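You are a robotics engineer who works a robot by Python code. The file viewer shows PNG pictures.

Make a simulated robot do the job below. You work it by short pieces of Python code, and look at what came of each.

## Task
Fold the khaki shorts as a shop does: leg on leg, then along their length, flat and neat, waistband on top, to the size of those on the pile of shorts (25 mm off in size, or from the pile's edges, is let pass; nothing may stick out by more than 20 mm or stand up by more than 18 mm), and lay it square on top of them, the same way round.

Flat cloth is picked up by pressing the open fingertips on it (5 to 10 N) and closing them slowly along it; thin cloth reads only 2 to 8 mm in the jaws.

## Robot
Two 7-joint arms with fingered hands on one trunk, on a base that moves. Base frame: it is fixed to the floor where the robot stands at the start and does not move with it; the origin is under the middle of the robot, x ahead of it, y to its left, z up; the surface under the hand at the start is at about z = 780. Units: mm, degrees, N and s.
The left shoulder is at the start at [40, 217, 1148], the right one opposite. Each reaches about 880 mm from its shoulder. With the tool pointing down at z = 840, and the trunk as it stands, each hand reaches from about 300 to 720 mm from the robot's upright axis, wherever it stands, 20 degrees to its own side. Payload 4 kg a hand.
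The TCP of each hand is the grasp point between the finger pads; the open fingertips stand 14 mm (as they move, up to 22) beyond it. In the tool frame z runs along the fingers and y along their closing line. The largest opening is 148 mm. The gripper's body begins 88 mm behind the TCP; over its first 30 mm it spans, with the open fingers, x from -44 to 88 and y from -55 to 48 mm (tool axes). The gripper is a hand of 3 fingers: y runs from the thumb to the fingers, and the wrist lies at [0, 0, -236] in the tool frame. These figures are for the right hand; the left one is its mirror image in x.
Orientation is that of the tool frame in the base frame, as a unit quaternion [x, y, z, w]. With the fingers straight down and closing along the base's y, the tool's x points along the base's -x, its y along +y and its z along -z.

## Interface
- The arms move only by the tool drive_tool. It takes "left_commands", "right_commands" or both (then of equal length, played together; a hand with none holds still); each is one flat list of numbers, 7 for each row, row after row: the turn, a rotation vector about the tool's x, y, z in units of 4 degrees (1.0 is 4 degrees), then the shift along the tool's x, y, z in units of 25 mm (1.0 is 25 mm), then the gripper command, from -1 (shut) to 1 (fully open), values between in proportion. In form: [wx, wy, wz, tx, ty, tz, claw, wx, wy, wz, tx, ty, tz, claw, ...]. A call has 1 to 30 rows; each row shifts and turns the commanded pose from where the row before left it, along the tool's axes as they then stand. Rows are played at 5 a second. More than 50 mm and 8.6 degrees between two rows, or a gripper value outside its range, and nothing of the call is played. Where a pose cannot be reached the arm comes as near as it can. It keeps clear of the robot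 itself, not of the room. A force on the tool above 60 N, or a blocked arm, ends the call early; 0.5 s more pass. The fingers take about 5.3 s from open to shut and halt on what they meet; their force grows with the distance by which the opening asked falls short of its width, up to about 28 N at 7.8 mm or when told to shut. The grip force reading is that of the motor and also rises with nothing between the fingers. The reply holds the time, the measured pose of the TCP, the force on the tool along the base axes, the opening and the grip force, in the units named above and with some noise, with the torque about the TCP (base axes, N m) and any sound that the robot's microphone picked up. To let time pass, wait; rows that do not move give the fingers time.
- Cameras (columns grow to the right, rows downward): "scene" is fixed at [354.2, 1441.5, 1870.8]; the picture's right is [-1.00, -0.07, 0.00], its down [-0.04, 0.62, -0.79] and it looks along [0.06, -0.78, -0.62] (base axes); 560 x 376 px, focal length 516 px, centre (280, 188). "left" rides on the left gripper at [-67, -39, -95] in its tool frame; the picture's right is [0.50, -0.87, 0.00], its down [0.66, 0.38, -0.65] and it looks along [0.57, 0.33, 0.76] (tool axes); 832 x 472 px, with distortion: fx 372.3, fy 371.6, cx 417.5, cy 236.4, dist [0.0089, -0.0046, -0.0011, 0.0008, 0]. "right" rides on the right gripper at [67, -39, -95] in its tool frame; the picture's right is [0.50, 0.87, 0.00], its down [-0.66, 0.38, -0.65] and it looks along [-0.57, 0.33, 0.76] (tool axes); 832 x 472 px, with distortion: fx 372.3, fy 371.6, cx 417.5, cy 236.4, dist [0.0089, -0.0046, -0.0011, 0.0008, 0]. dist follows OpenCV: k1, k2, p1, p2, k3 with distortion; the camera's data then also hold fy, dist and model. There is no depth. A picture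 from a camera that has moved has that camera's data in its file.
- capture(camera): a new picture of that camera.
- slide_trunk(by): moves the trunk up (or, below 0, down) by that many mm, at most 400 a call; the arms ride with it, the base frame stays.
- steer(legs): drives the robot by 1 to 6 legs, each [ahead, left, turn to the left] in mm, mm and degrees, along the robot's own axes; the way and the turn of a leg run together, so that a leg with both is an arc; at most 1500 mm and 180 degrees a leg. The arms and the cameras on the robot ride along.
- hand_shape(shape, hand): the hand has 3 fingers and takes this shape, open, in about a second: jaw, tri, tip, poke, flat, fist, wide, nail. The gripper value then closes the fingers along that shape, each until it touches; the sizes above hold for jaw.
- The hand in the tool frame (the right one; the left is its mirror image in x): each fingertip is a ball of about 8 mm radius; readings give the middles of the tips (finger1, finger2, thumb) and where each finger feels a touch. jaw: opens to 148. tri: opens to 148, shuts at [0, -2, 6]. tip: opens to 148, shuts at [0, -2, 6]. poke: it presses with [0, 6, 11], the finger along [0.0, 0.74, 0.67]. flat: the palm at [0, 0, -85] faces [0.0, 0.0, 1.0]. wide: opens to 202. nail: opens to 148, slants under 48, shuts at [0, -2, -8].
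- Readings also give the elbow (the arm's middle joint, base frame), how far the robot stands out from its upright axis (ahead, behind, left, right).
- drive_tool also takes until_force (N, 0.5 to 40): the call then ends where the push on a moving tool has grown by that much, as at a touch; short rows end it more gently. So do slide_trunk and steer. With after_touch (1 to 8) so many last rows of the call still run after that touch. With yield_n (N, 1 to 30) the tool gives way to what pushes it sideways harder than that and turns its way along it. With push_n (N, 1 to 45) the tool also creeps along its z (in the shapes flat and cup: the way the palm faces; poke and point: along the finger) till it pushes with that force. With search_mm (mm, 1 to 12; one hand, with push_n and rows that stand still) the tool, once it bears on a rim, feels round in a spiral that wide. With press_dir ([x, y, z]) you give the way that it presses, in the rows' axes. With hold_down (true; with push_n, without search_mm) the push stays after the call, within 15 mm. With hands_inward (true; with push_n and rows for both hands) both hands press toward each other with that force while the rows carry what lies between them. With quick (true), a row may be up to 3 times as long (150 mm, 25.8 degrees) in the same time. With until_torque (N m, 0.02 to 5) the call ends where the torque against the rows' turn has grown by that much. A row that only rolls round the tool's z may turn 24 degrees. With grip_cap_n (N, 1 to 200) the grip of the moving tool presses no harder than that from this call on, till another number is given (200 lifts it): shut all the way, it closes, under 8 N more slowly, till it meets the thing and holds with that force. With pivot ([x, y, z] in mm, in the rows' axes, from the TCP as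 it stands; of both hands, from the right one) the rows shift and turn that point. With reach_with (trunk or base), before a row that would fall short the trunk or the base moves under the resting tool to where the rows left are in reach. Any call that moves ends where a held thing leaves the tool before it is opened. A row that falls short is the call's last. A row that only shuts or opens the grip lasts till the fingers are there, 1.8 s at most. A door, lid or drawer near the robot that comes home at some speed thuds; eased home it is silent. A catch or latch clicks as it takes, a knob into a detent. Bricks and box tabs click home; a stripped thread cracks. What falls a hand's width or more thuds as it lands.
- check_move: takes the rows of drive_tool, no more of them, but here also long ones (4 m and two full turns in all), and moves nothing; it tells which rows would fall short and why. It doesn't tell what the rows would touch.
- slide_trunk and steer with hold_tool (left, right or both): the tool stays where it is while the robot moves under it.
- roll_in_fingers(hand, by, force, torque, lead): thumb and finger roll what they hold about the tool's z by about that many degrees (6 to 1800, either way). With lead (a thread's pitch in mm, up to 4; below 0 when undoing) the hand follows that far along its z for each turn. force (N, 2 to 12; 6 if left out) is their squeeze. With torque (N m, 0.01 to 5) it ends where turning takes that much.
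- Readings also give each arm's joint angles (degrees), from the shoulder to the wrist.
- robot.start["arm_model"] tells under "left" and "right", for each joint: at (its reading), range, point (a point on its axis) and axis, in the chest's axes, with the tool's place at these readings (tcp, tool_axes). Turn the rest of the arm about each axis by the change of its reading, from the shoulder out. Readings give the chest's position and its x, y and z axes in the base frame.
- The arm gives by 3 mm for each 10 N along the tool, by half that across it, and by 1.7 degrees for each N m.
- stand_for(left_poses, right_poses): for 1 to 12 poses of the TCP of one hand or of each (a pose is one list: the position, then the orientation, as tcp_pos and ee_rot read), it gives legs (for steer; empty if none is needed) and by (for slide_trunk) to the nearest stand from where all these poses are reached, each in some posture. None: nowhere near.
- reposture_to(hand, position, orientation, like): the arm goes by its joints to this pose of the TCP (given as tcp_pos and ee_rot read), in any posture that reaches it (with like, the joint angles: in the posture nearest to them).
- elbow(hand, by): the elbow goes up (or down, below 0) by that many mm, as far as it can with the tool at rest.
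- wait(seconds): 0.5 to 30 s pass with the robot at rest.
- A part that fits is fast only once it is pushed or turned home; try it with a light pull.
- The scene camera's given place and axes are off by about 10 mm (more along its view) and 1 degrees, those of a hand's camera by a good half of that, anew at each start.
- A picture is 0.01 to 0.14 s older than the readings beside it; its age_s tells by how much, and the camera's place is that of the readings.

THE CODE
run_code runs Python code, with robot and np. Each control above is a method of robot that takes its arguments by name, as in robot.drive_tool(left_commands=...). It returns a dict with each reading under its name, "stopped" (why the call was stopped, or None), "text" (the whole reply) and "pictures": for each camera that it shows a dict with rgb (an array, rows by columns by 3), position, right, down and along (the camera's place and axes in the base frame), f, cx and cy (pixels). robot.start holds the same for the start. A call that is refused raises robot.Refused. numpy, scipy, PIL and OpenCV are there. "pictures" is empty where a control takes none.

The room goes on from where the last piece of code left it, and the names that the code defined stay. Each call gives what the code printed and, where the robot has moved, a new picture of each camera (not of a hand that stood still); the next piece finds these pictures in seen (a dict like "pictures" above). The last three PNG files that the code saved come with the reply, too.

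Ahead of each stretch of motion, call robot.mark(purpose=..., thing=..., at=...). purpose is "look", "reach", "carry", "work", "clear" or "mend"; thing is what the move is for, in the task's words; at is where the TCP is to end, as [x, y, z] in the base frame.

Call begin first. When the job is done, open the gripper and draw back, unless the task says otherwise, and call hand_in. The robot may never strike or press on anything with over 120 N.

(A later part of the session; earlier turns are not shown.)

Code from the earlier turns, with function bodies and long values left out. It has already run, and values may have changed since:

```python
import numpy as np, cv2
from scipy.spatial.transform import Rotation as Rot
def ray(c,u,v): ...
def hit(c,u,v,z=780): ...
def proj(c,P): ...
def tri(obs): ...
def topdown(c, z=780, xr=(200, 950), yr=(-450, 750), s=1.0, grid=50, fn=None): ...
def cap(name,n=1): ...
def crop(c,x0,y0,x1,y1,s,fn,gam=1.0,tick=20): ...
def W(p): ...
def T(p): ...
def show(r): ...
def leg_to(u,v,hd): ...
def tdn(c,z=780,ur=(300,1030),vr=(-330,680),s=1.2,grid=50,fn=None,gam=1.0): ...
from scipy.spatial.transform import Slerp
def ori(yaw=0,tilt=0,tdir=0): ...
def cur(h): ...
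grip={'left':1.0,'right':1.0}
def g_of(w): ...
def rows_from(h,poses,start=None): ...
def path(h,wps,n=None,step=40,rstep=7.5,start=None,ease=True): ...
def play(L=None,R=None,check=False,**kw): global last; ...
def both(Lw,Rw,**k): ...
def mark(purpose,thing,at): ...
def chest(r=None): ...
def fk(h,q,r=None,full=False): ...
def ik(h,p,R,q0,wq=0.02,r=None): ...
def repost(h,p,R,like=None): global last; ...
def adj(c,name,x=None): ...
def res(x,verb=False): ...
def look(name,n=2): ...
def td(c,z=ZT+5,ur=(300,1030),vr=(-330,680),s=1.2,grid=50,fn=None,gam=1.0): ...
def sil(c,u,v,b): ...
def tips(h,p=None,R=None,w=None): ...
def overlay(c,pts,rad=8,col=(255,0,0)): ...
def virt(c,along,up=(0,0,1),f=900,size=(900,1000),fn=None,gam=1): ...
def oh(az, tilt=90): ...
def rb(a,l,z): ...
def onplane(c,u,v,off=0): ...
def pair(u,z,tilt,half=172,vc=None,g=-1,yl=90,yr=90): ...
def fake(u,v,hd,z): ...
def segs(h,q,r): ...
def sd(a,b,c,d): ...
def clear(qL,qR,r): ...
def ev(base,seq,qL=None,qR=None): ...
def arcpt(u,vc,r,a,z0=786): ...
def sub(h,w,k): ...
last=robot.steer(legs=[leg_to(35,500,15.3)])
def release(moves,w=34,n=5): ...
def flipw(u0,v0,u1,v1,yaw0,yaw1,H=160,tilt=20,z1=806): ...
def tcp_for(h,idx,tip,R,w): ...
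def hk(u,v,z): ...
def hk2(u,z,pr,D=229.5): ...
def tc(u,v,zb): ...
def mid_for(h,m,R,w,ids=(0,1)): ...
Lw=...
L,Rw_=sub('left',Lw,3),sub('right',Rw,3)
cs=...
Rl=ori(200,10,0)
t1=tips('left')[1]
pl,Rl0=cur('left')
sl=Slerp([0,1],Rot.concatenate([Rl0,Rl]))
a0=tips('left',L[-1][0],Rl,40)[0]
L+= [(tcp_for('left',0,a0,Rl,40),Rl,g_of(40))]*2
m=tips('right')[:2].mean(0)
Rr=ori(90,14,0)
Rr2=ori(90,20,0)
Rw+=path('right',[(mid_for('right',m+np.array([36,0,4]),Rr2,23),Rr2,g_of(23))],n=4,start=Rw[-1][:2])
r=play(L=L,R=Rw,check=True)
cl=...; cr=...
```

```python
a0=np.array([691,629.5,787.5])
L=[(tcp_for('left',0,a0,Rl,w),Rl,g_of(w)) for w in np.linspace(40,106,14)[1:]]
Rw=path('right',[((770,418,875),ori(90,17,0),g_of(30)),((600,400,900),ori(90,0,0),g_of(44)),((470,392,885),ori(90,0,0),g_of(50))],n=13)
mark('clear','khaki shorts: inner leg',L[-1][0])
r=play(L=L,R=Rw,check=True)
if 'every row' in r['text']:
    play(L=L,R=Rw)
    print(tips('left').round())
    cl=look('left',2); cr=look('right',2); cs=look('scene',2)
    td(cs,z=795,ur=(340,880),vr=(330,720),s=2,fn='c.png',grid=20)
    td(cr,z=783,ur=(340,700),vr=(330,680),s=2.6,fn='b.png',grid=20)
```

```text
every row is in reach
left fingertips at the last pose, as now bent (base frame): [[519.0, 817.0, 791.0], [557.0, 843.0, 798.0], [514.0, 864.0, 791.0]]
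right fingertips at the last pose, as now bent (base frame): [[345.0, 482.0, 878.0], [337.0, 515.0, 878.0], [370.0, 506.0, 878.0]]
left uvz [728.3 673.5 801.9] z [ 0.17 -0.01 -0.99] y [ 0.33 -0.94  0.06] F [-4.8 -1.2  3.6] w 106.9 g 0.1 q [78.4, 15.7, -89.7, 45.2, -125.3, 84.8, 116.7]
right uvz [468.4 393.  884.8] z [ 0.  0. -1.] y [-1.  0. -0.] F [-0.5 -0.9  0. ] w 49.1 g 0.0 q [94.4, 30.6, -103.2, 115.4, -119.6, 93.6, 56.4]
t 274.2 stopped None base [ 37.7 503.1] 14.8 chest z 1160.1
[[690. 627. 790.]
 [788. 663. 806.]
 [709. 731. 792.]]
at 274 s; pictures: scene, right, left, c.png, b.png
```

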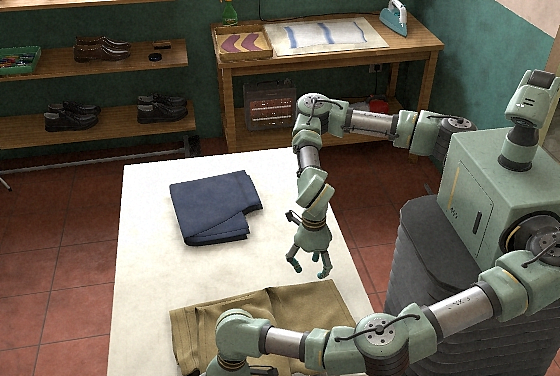

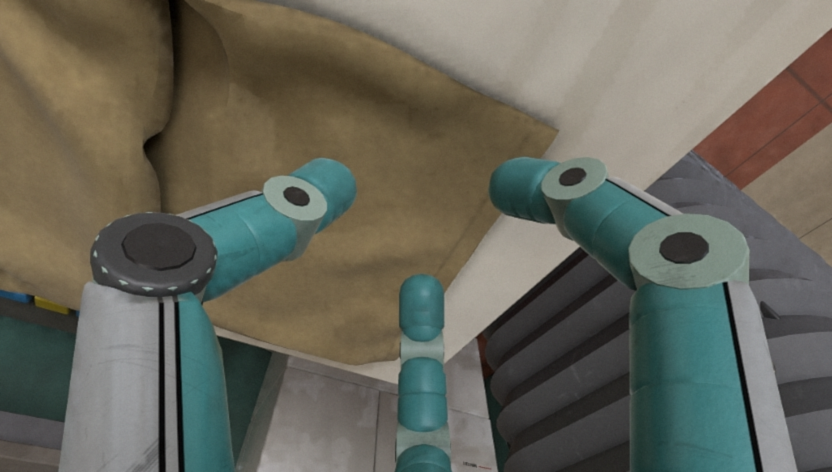

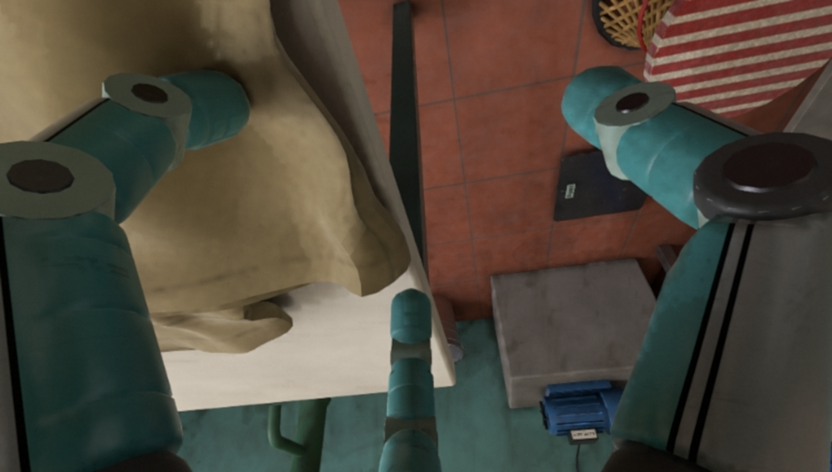

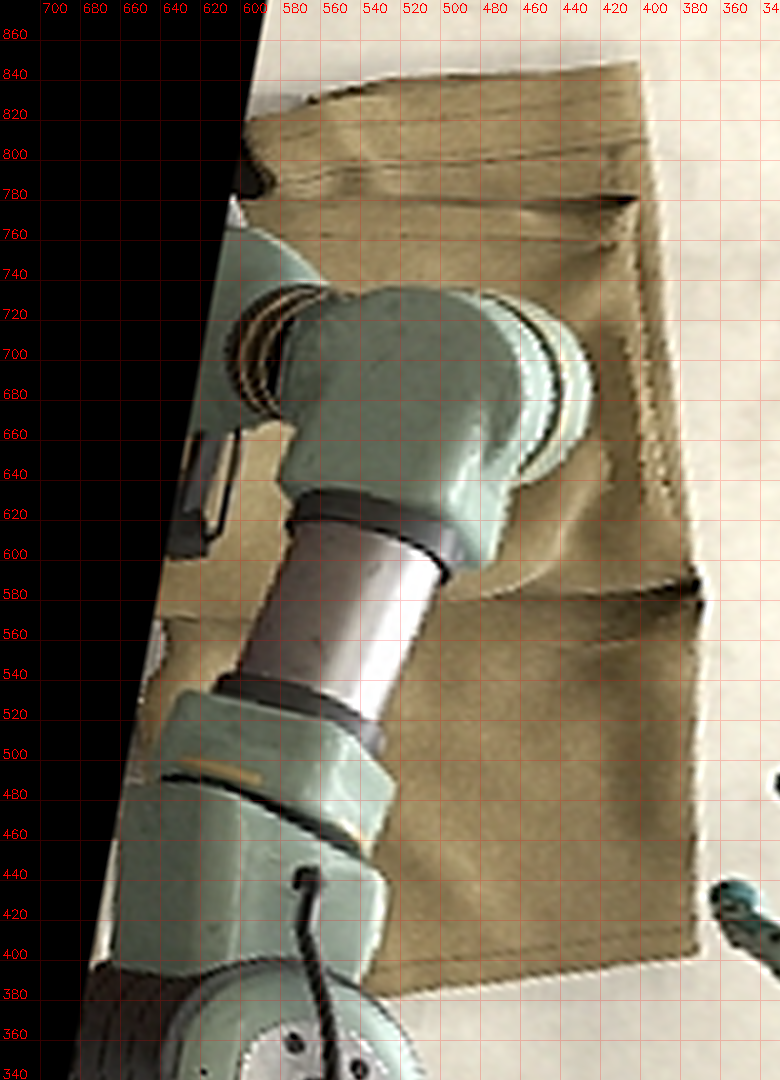

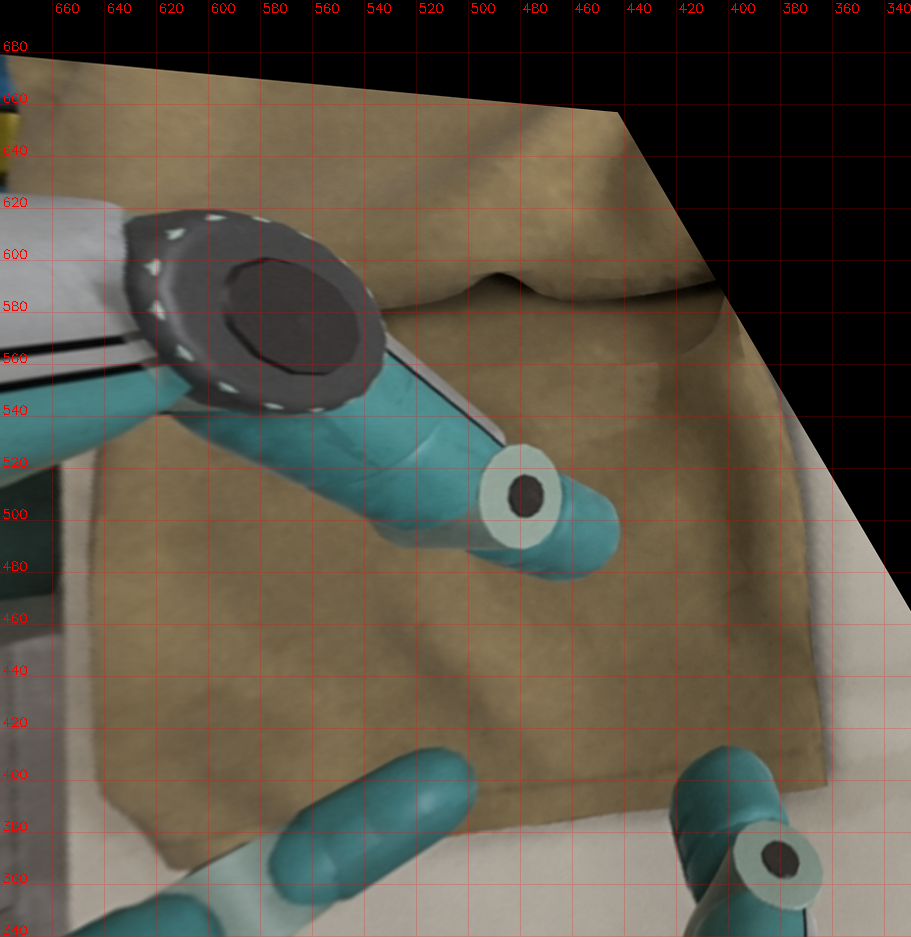

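```python
pl,Rl=cur('left')
L=path('left',[(pl+np.array([0,0,35]),Rl,g_of(106)),((690,660,885),ori(170,5,0),g_of(85)),((560,630,900),ori(125,0,0),g_of(55)),((450,600,885),ori(97,0,0),g_of(38))],step=34)
mark('reach','khaki shorts: outer hem corner of the lower leg',(450,600,885))
r=play(L=L,check=True)
if 'every row' in r['text']:
    play(L=L)
    cl=look('left',2); cr=look('right',2); cs=look('scene',2)
    td(cs,z=795,ur=(340,880),vr=(330,720),s=2,fn='c.png',grid=20)
    td(cl,z=783,ur=(340,700),vr=(330,680),s=2.6,fn='b.png',grid=20)
```

```text
every row is in reach
left fingertips at the last pose, as now bent (base frame): [[232.0, 733.0, 874.0], [272.0, 636.0, 873.0], [336.0, 719.0, 874.0]]
left uvz [450.7 600.1 879.8] z [ 0.01  0.01 -1.  ] y [-0.99 -0.13 -0.01] F [-3.4 -0.3 -1.6] w 38.9 g 0.2 q [92.9, 29.1, -102.3, 119.0, -122.6, 95.6, 68.9]
right uvz [469.  393.2 884.2] z [ 0.  0. -1.] y [-1.  0. -0.] F [-0.2 -0.9 -0.1] w 49.1 g 0.1 q [94.4, 30.5, -103.3, 115.3, -119.6, 93.5, 56.3]
t 279.3 stopped None base [ 37.7 503.2] 14.8 chest z 1160.1
at 279 s; pictures: scene, left, c.png, b.png
```

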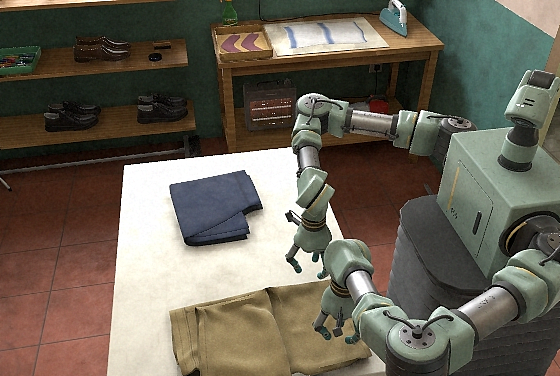

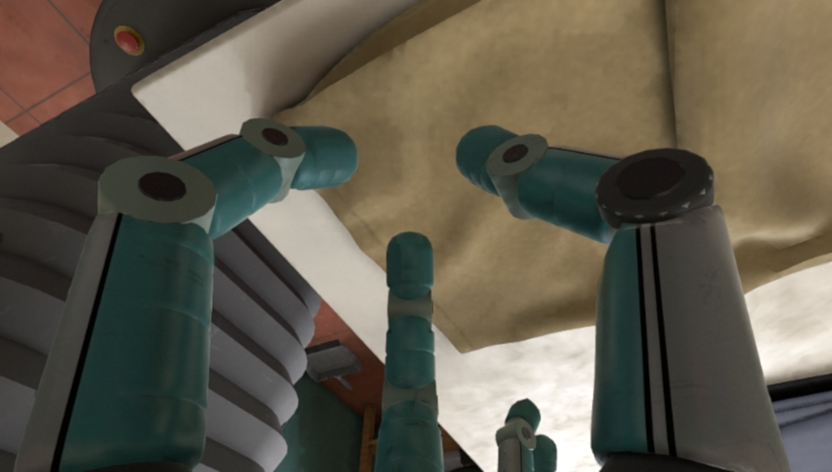

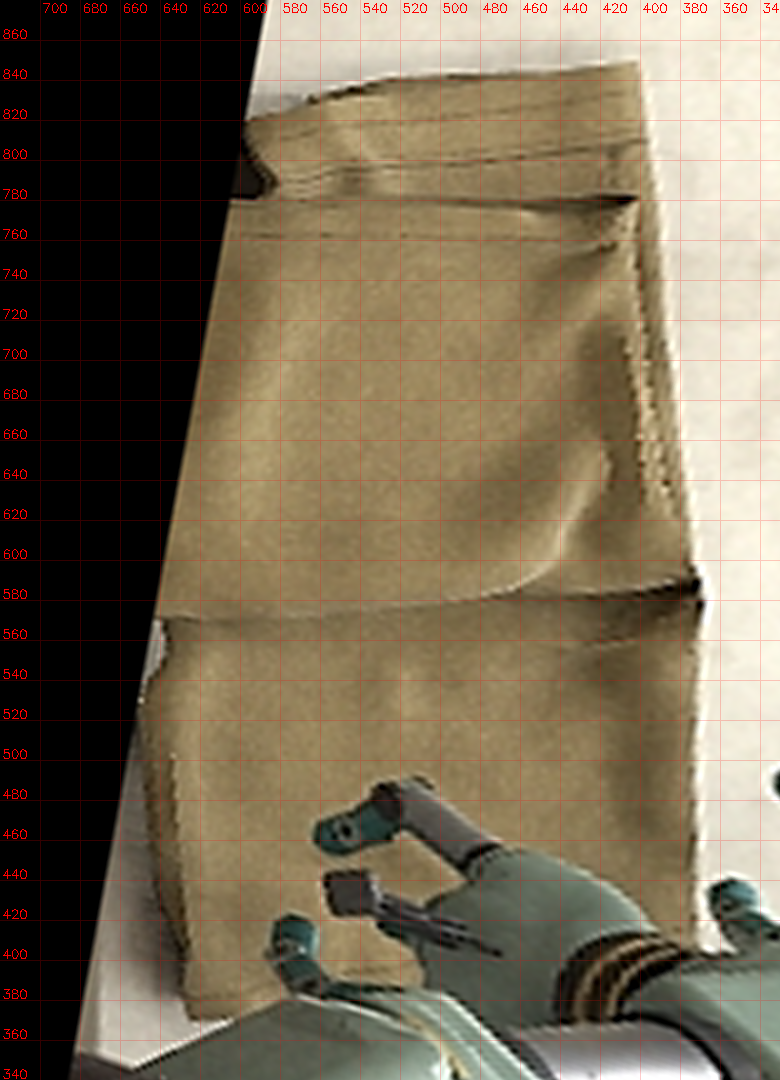

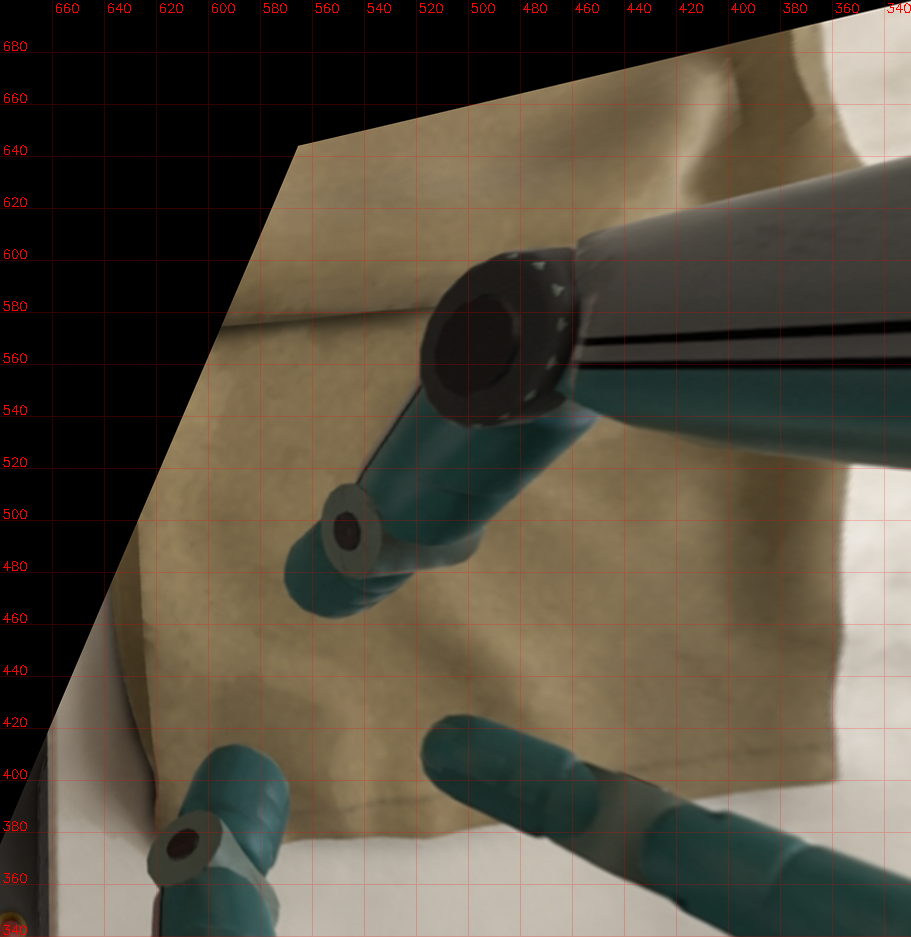

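```python
O=ori(97,0,0)
pL=np.array([390,593,797.]); pR=np.array([411,387,797.])
L,Rw=both([(pL+[8,0,35],O,g_of(38)),(pL,O,g_of(38))],[(pR+[8,0,35],O,g_of(38)),(pR,O,g_of(38))],step=22)
mark('reach','khaki shorts: hem corners of the lower leg',pR)
r=play(L=L,R=Rw,check=True)
if 'every row' in r['text']:
    play(L=L,R=Rw)
    ws=[38,38]+list(np.linspace(38,0,10)[1:])+[0,0]
    play(L=[(pL,O,g_of(w)) for w in ws],R=[(pR,O,g_of(w)) for w in ws],push_n=7)
    print(last['left_fingertips'],last['right_fingertips'])
```

```text
every row is in reach
left fingertips at the last pose, as now bent (base frame): [[201.0, 690.0, 791.0], [219.0, 648.0, 791.0], [247.0, 684.0, 791.0]]
right fingertips at the last pose, as now bent (base frame): [[292.0, 447.0, 791.0], [270.0, 499.0, 791.0], [327.0, 492.0, 791.0]]
left uvz [389.  593.5 797.2] z [-0.  0. -1.] y [-0.99 -0.12  0.  ] F [-2.4  0.6 -0.3] w 38.9 g 0.0 q [82.0, 27.4, -107.6, 126.2, -136.4, 92.7, 81.5]
right uvz [410.6 387.  797.5] z [-0.  0. -1.] y [-0.99 -0.12  0.  ] F [ 0.4 -0.6  1.6] w 36.7 g 0.1 q [84.4, 31.3, -109.5, 123.6, -133.1, 88.3, 62.4]
t 281.1 stopped None base [ 37.7 503.2] 14.8 chest z 1160.1
left uvz [390.5 592.1 792.9] z [ 0.   -0.01 -1.  ] y [-0.99 -0.12 -0.  ] F [-4.1 -1.4  6.9] w 16.5 g 27.8 q [81.3, 27.6, -107.6, 125.6, -137.0, 92.1, 81.5]
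right uvz [410.7 386.9 794. ] z [ 0. -0. -1.] y [-0.99 -0.12  0.  ] F [-0.2 -1.3  6.5] w 12.7 g 28.3 q [84.0, 31.1, -109.7, 123.0, -133.3, 88.1, 61.9]
t 286.5 stopped None base [ 37.7 503.1] 14.8 chest z 1160.1
[[-7.8, 4.5, 1.8], [7.3, 1.8, 0.9], [-0.3, -9.1, 1.5]] [[3.8, 1.7, 1.5], [-5.5, 4.8, 3.0], [-0.4, -8.8, 3.3]]
at 287 s; pictures: scene, right, left
```

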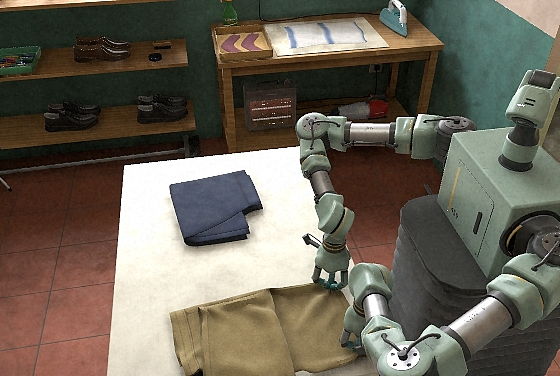

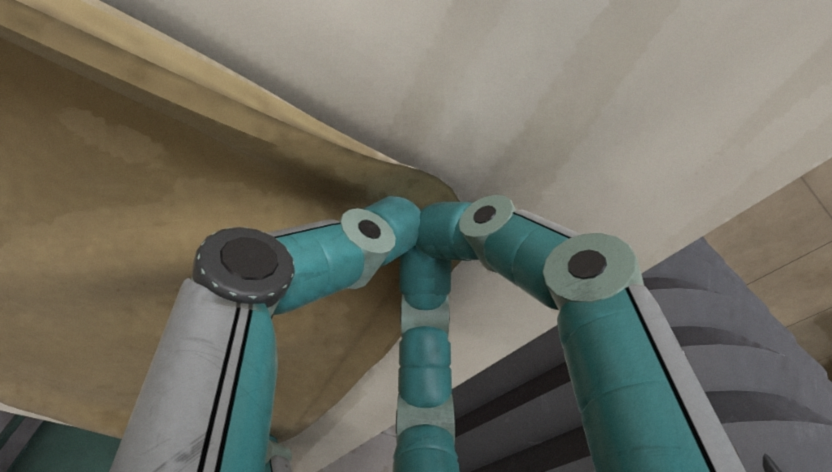

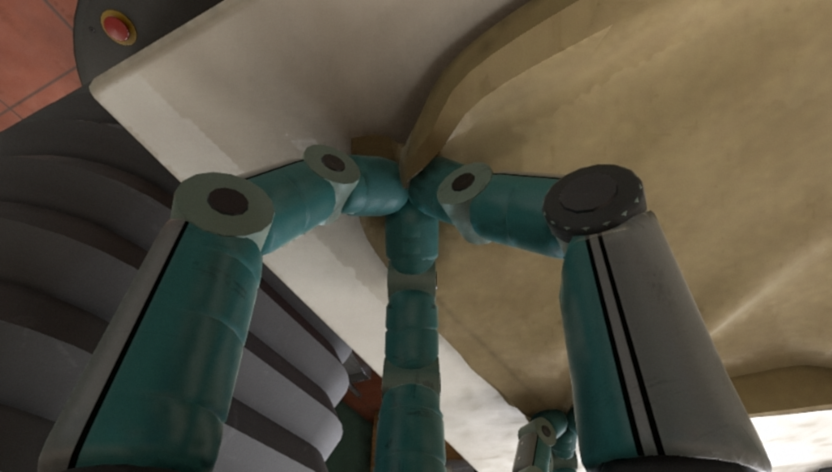

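```python
mark('work','khaki shorts: fold the lower leg over',(425,388,850))
L,Rw=both([((402,594,850),O,-1)],[((423,388,850),O,-1)],step=16)
play(L=L,R=Rw)
print(last['left_fingertips'],last['right_fingertips'])
cs=look('scene',2); crop(cs,150,240,410,376,4,'c.png')
```

```text
left uvz [402.1 594.7 846.6] z [ 0.  0. -1.] y [-0.99 -0.12 -0.  ] F [-3.   0.1 -1.5] w 16.5 g 27.8 q [87.6, 28.5, -103.4, 127.0, -129.8, 95.8, 78.4]
right uvz [423.  387.6 847.4] z [-0. -0. -1.] y [-0.99 -0.12  0.  ] F [-0.1 -0.2 -0.2] w 12.2 g 28.7 q [90.2, 31.8, -106.0, 124.0, -126.4, 91.8, 58.4]
t 288.0 stopped None base [ 37.7 503.2] 14.8 chest z 1160.1
[[-7.8, 4.5, 1.8], [7.3, 1.8, 0.9], [-0.3, -9.1, 1.5]] [[4.4, 1.3, 1.3], [-5.3, 4.4, 1.7], [-0.4, -8.8, 3.3]]
at 288 s; pictures: scene, right, left, c.png
```

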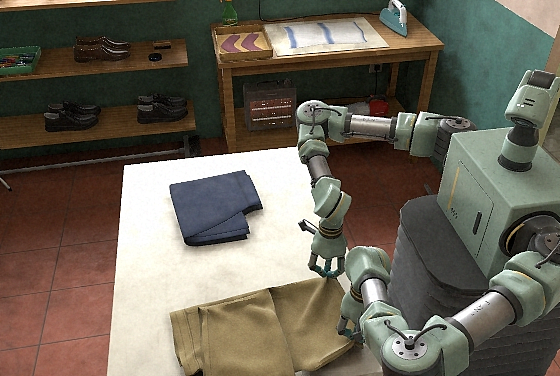

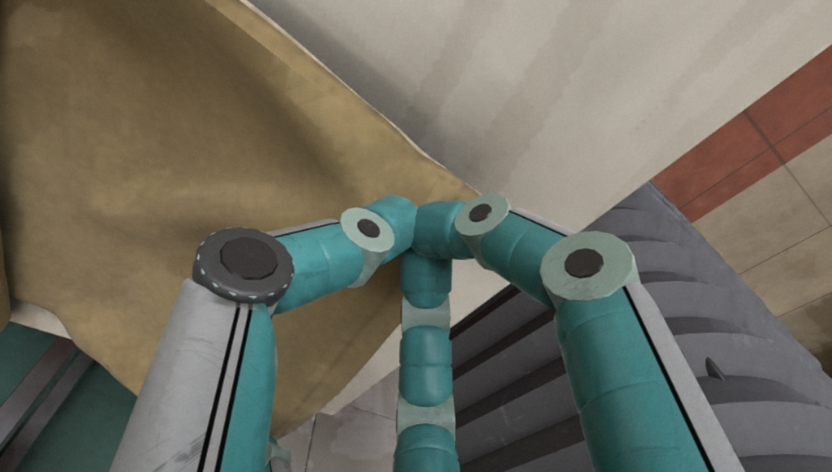

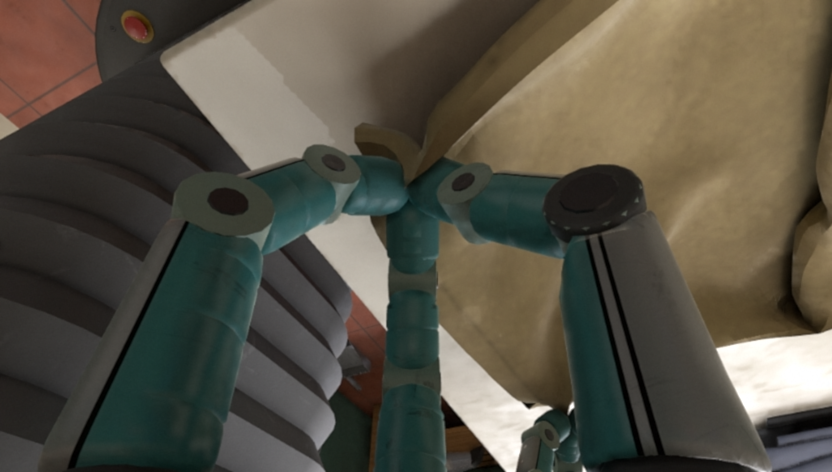

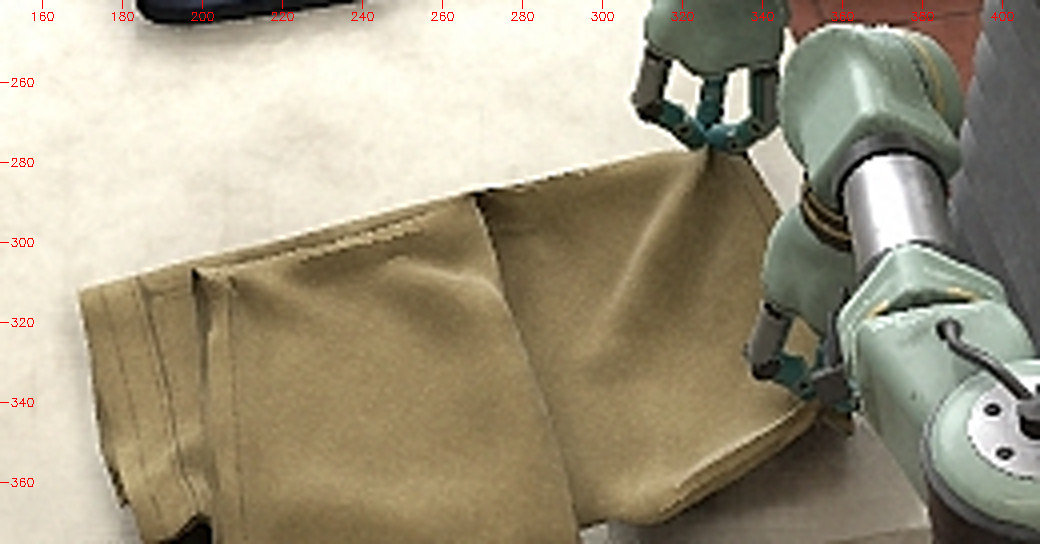

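```python
mark('work','khaki shorts: fold the lower leg over',(706,426,820))
Rp=[(482,394,912),(545,402,943),(610,411,944),(665,419,915),(697,424,864),(706,426,820)]
Lp=[(464,600,912),(528,608,945),(594,617,946),(650,625,916),(684,630,864),(694,632,818)]
ys=[96,95,95,95,95,95]; tl=[0,0,0,0,3,5]
Lw=[(p,ori(y,0,0),-1) for p,y in zip(Lp,ys)]; Rw=[(p,ori(y,t,0),-1) for p,y,t in zip(Rp,ys,tl)]
L,Rw_=sub('left',Lw,3),sub('right',Rw,3)
r=play(L=L,R=Rw_,check=True)
if 'every row' in r['text']:
    play(L=L,R=Rw_)
    cl=look('left',2); cr=look('right',2); cs=look('scene',2)
    td(cl,z=798,ur=(480,880),vr=(330,720),s=2.4,fn='a.png',grid=20)
    td(cr,z=798,ur=(480,880),vr=(330,720),s=2.4,fn='b.png',grid=20)
    td(cs,z=795,ur=(480,880),vr=(330,720),s=2.4,fn='c.png',grid=20)
```

```text
every row is in reach
left fingertips at the last pose, as now bent (base frame): [[500.0, 794.0, 815.0], [507.0, 782.0, 816.0], [515.0, 792.0, 815.0]]
right fingertips at the last pose, as now bent (base frame): [[573.0, 589.0, 820.0], [566.0, 597.0, 818.0], [581.0, 597.0, 818.0]]
left uvz [693.8 631.  817.3] z [-0.  0. -1.] y [-1.   -0.08  0.  ] F [-3.5 -0.5 -1.5] w 16.5 g 27.8 q [84.8, 9.5, -104.5, 41.7, -108.8, 90.6, 10.3]
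right uvz [706.2 425.6 820.3] z [ 0.09 -0.   -1.  ] y [-0.99 -0.09 -0.09] F [ 0.1 -0.8 -0.1] w 12.2 g 27.7 q [85.0, 3.6, -105.1, 40.2, -109.7, 85.4, 7.1]
t 293.1 stopped None base [ 37.7 503.2] 14.8 chest z 1160.1
at 293 s; pictures: scene, right, left, a.png, b.png, c.png
```

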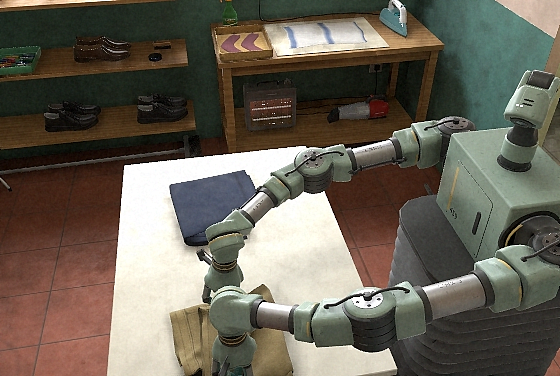

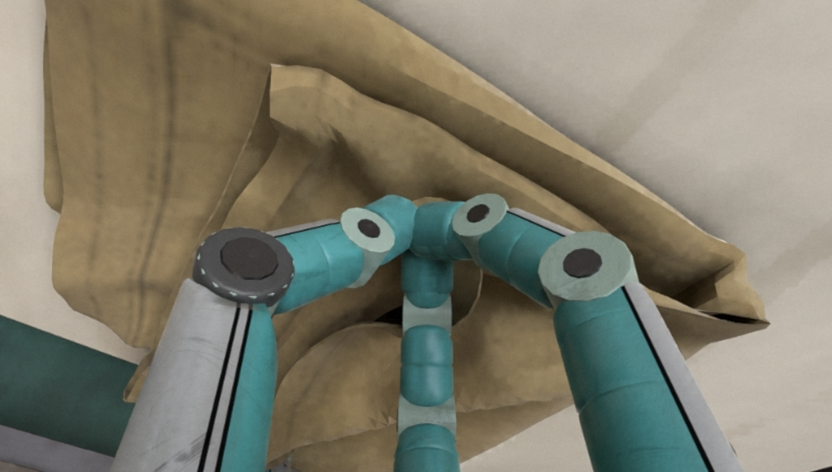

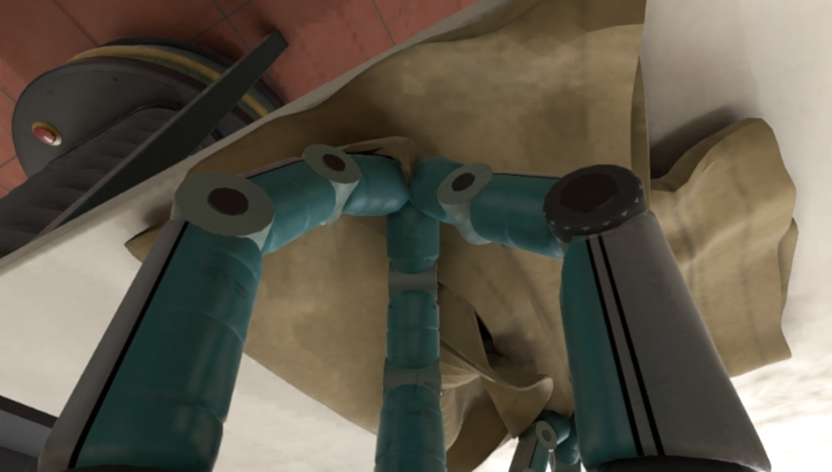

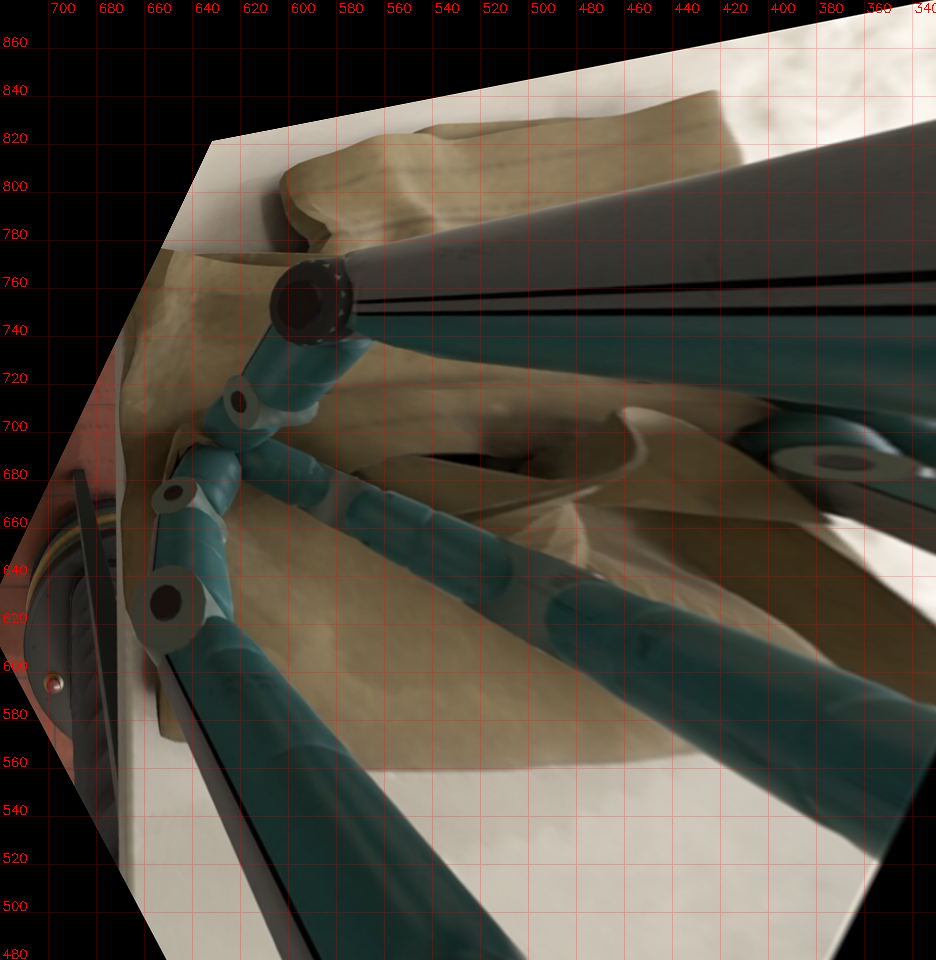

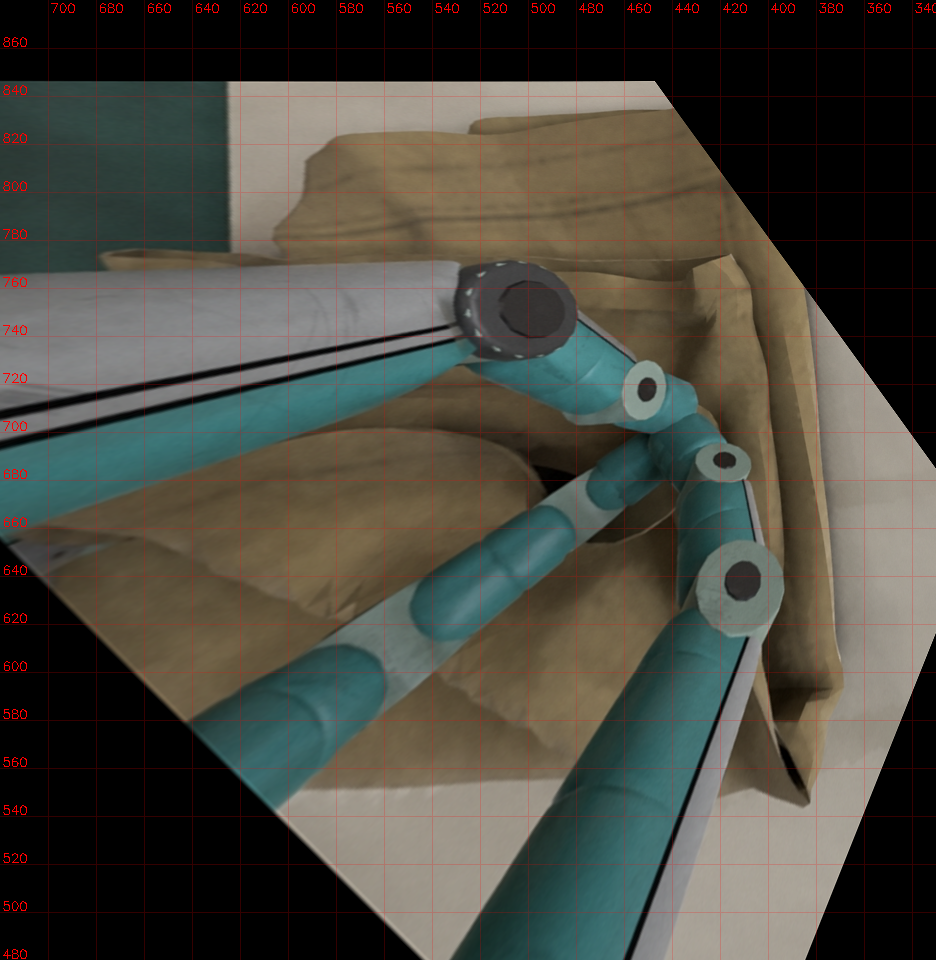

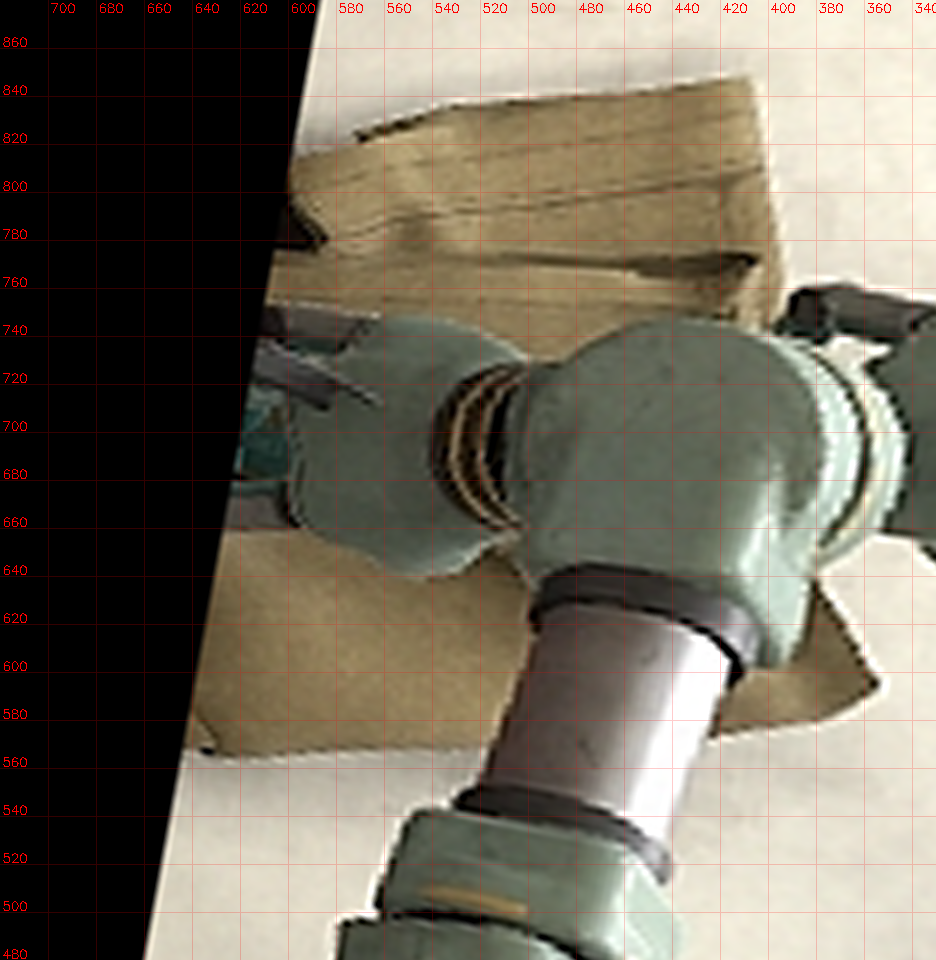

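```python
crop(cr,200,20,832,472,1.9,'a.png',gam=0.75,tick=50)
crop(cl,100,0,832,472,1.7,'b.png',gam=0.75,tick=50)
crop(cs,160,260,320,376,7,'c.png',gam=0.8)
print(cr['position'],cl['position'])
```

```text
[747.41103689 362.94603735 918.67897565] [729.66801579 696.6800043  913.39056088]
at 293 s; pictures: a.png, b.png, c.png
```

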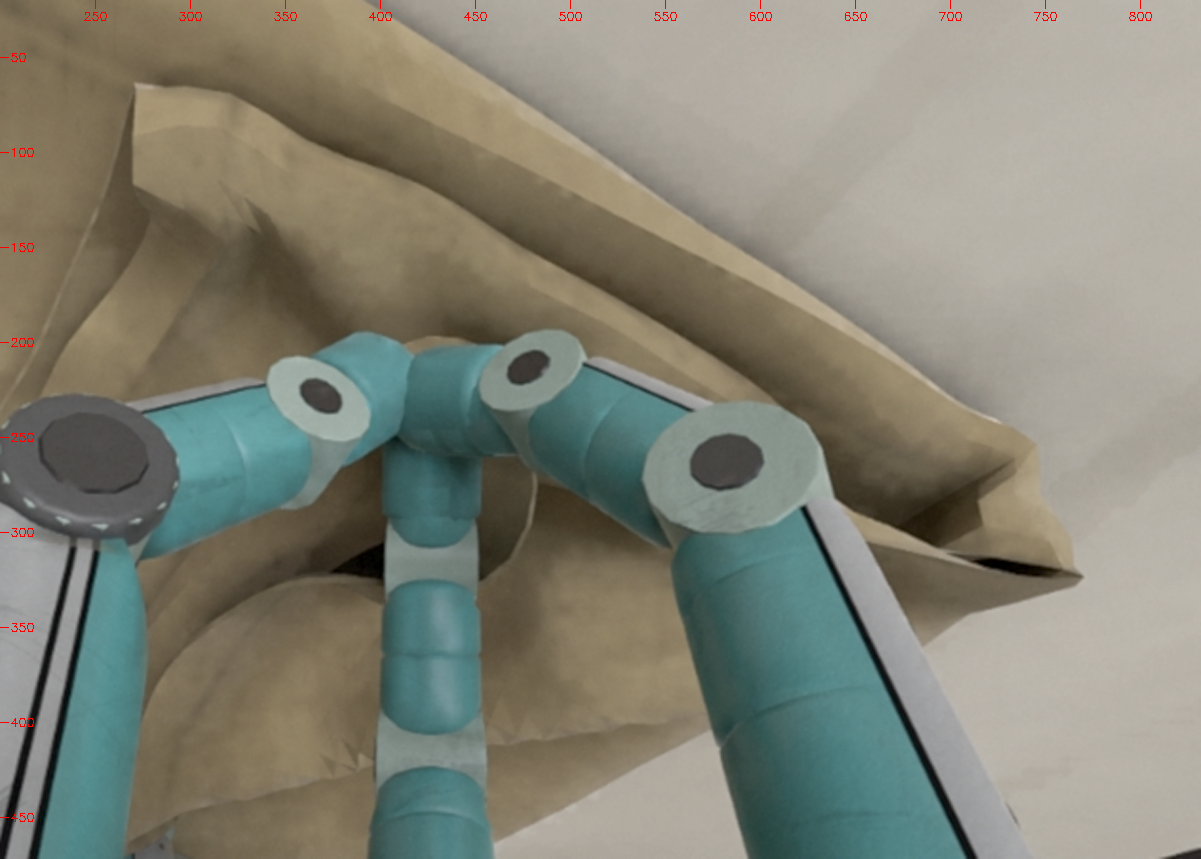

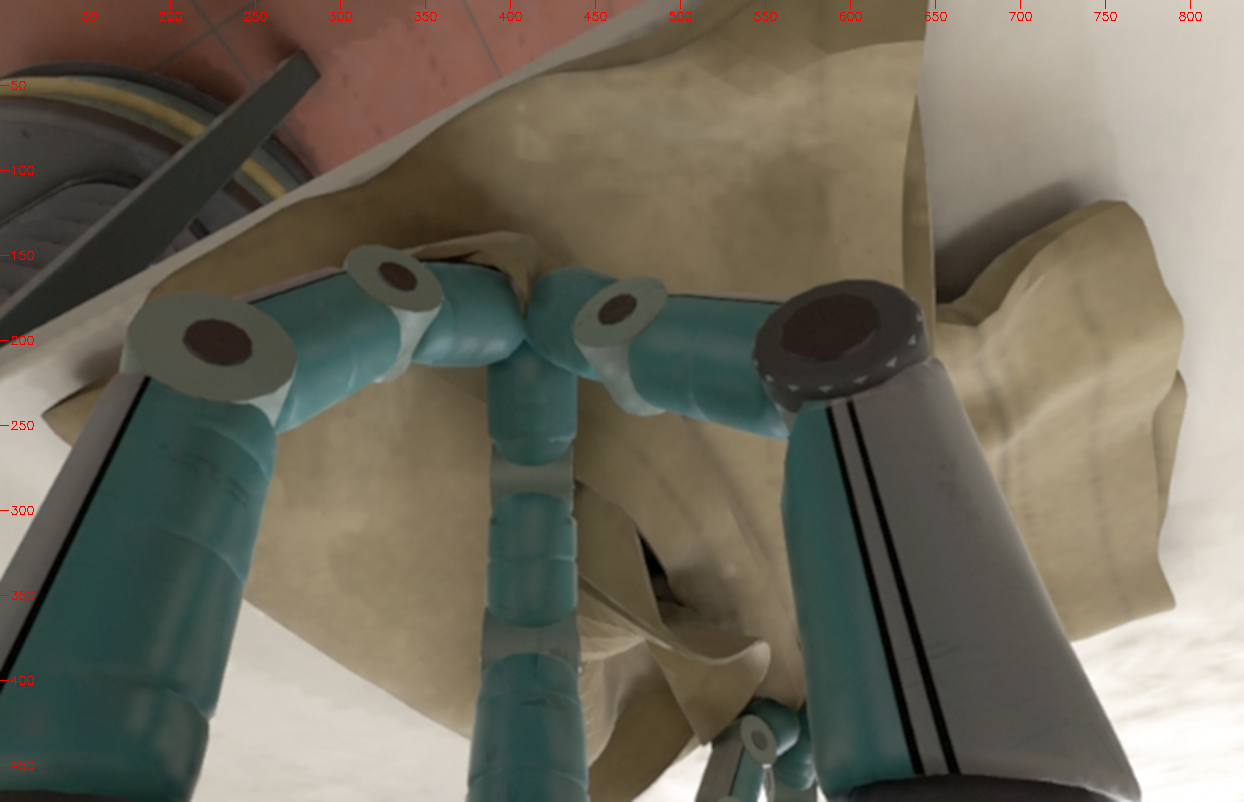

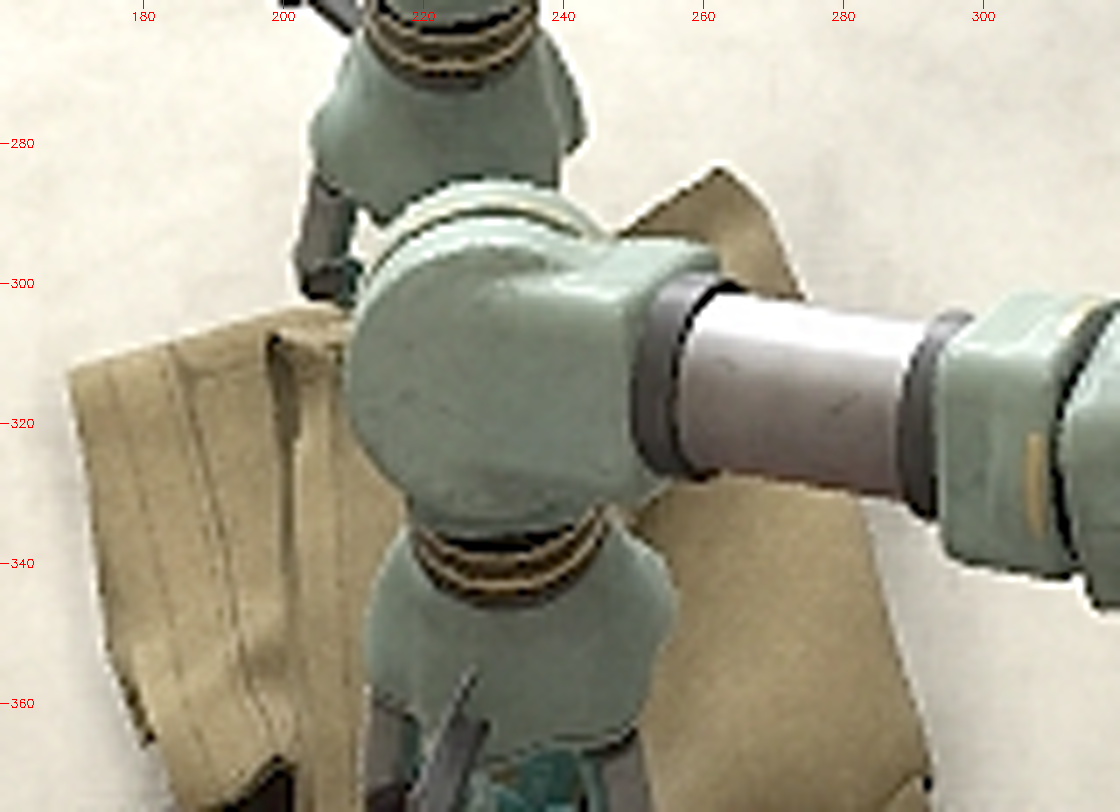

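```python
print(tri([(cr,769,323),(cs,262.5,283.5)]))
out=release({'left':((10,0,4),[((712,636,865),ori(95,0,0),g_of(45)),((600,650,895),ori(95,0,0),g_of(62))],(3,6)),
             'right':((10,0,4),[((722,424,868),ori(95,6,0),g_of(45)),((610,385,900),ori(95,0,0),g_of(62))],(3,6))},w=34,n=6)
mark('clear','khaki shorts: lower leg',(610,385,900))
r=play(L=out['left'],R=out['right'],check=True)
if 'every row' in r['text']:
    play(L=out['left'],R=out['right'])
    cl=look('left',2); cr=look('right',2); cs=look('scene',2)
    td(cl,z=798,ur=(480,880),vr=(330,720),s=2.4,fn='a.png',grid=20)
    td(cr,z=798,ur=(480,880),vr=(330,720),s=2.4,fn='b.png',grid=20)
    crop(cs,160,260,320,376,7,'c.png',gam=0.8)
```

```text
(array([596.37676417, 379.2595396 , 826.42784295]), [1.9973926306678886, 1.9973926306681262])
every row is in reach
left fingertips at the last pose, as now bent (base frame): [[405.0, 790.0, 893.0], [412.0, 776.0, 894.0], [420.0, 786.0, 893.0]]
right fingertips at the last pose, as now bent (base frame): [[491.0, 526.0, 899.0], [483.0, 532.0, 898.0], [498.0, 532.0, 897.0]]
left uvz [600.  650.6 895.4] z [-0.  0. -1.] y [-1.   -0.08  0.  ] F [-3.9 -0.3 -1.5] w 61.8 g 0.2 q [95.4, 27.4, -104.1, 84.6, -112.6, 94.5, 32.9]
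right uvz [609.8 384.7 900.1] z [ 0.  0. -1.] y [-1.   -0.08 -0.  ] F [-0.  -1.3  0.6] w 60.2 g 0.0 q [96.3, 22.0, -105.4, 79.7, -109.9, 93.3, 22.9]
t 297.3 stopped None base [ 37.7 503.2] 14.8 chest z 1160.1
at 297 s; pictures: scene, right, left, a.png, b.png, c.png
```

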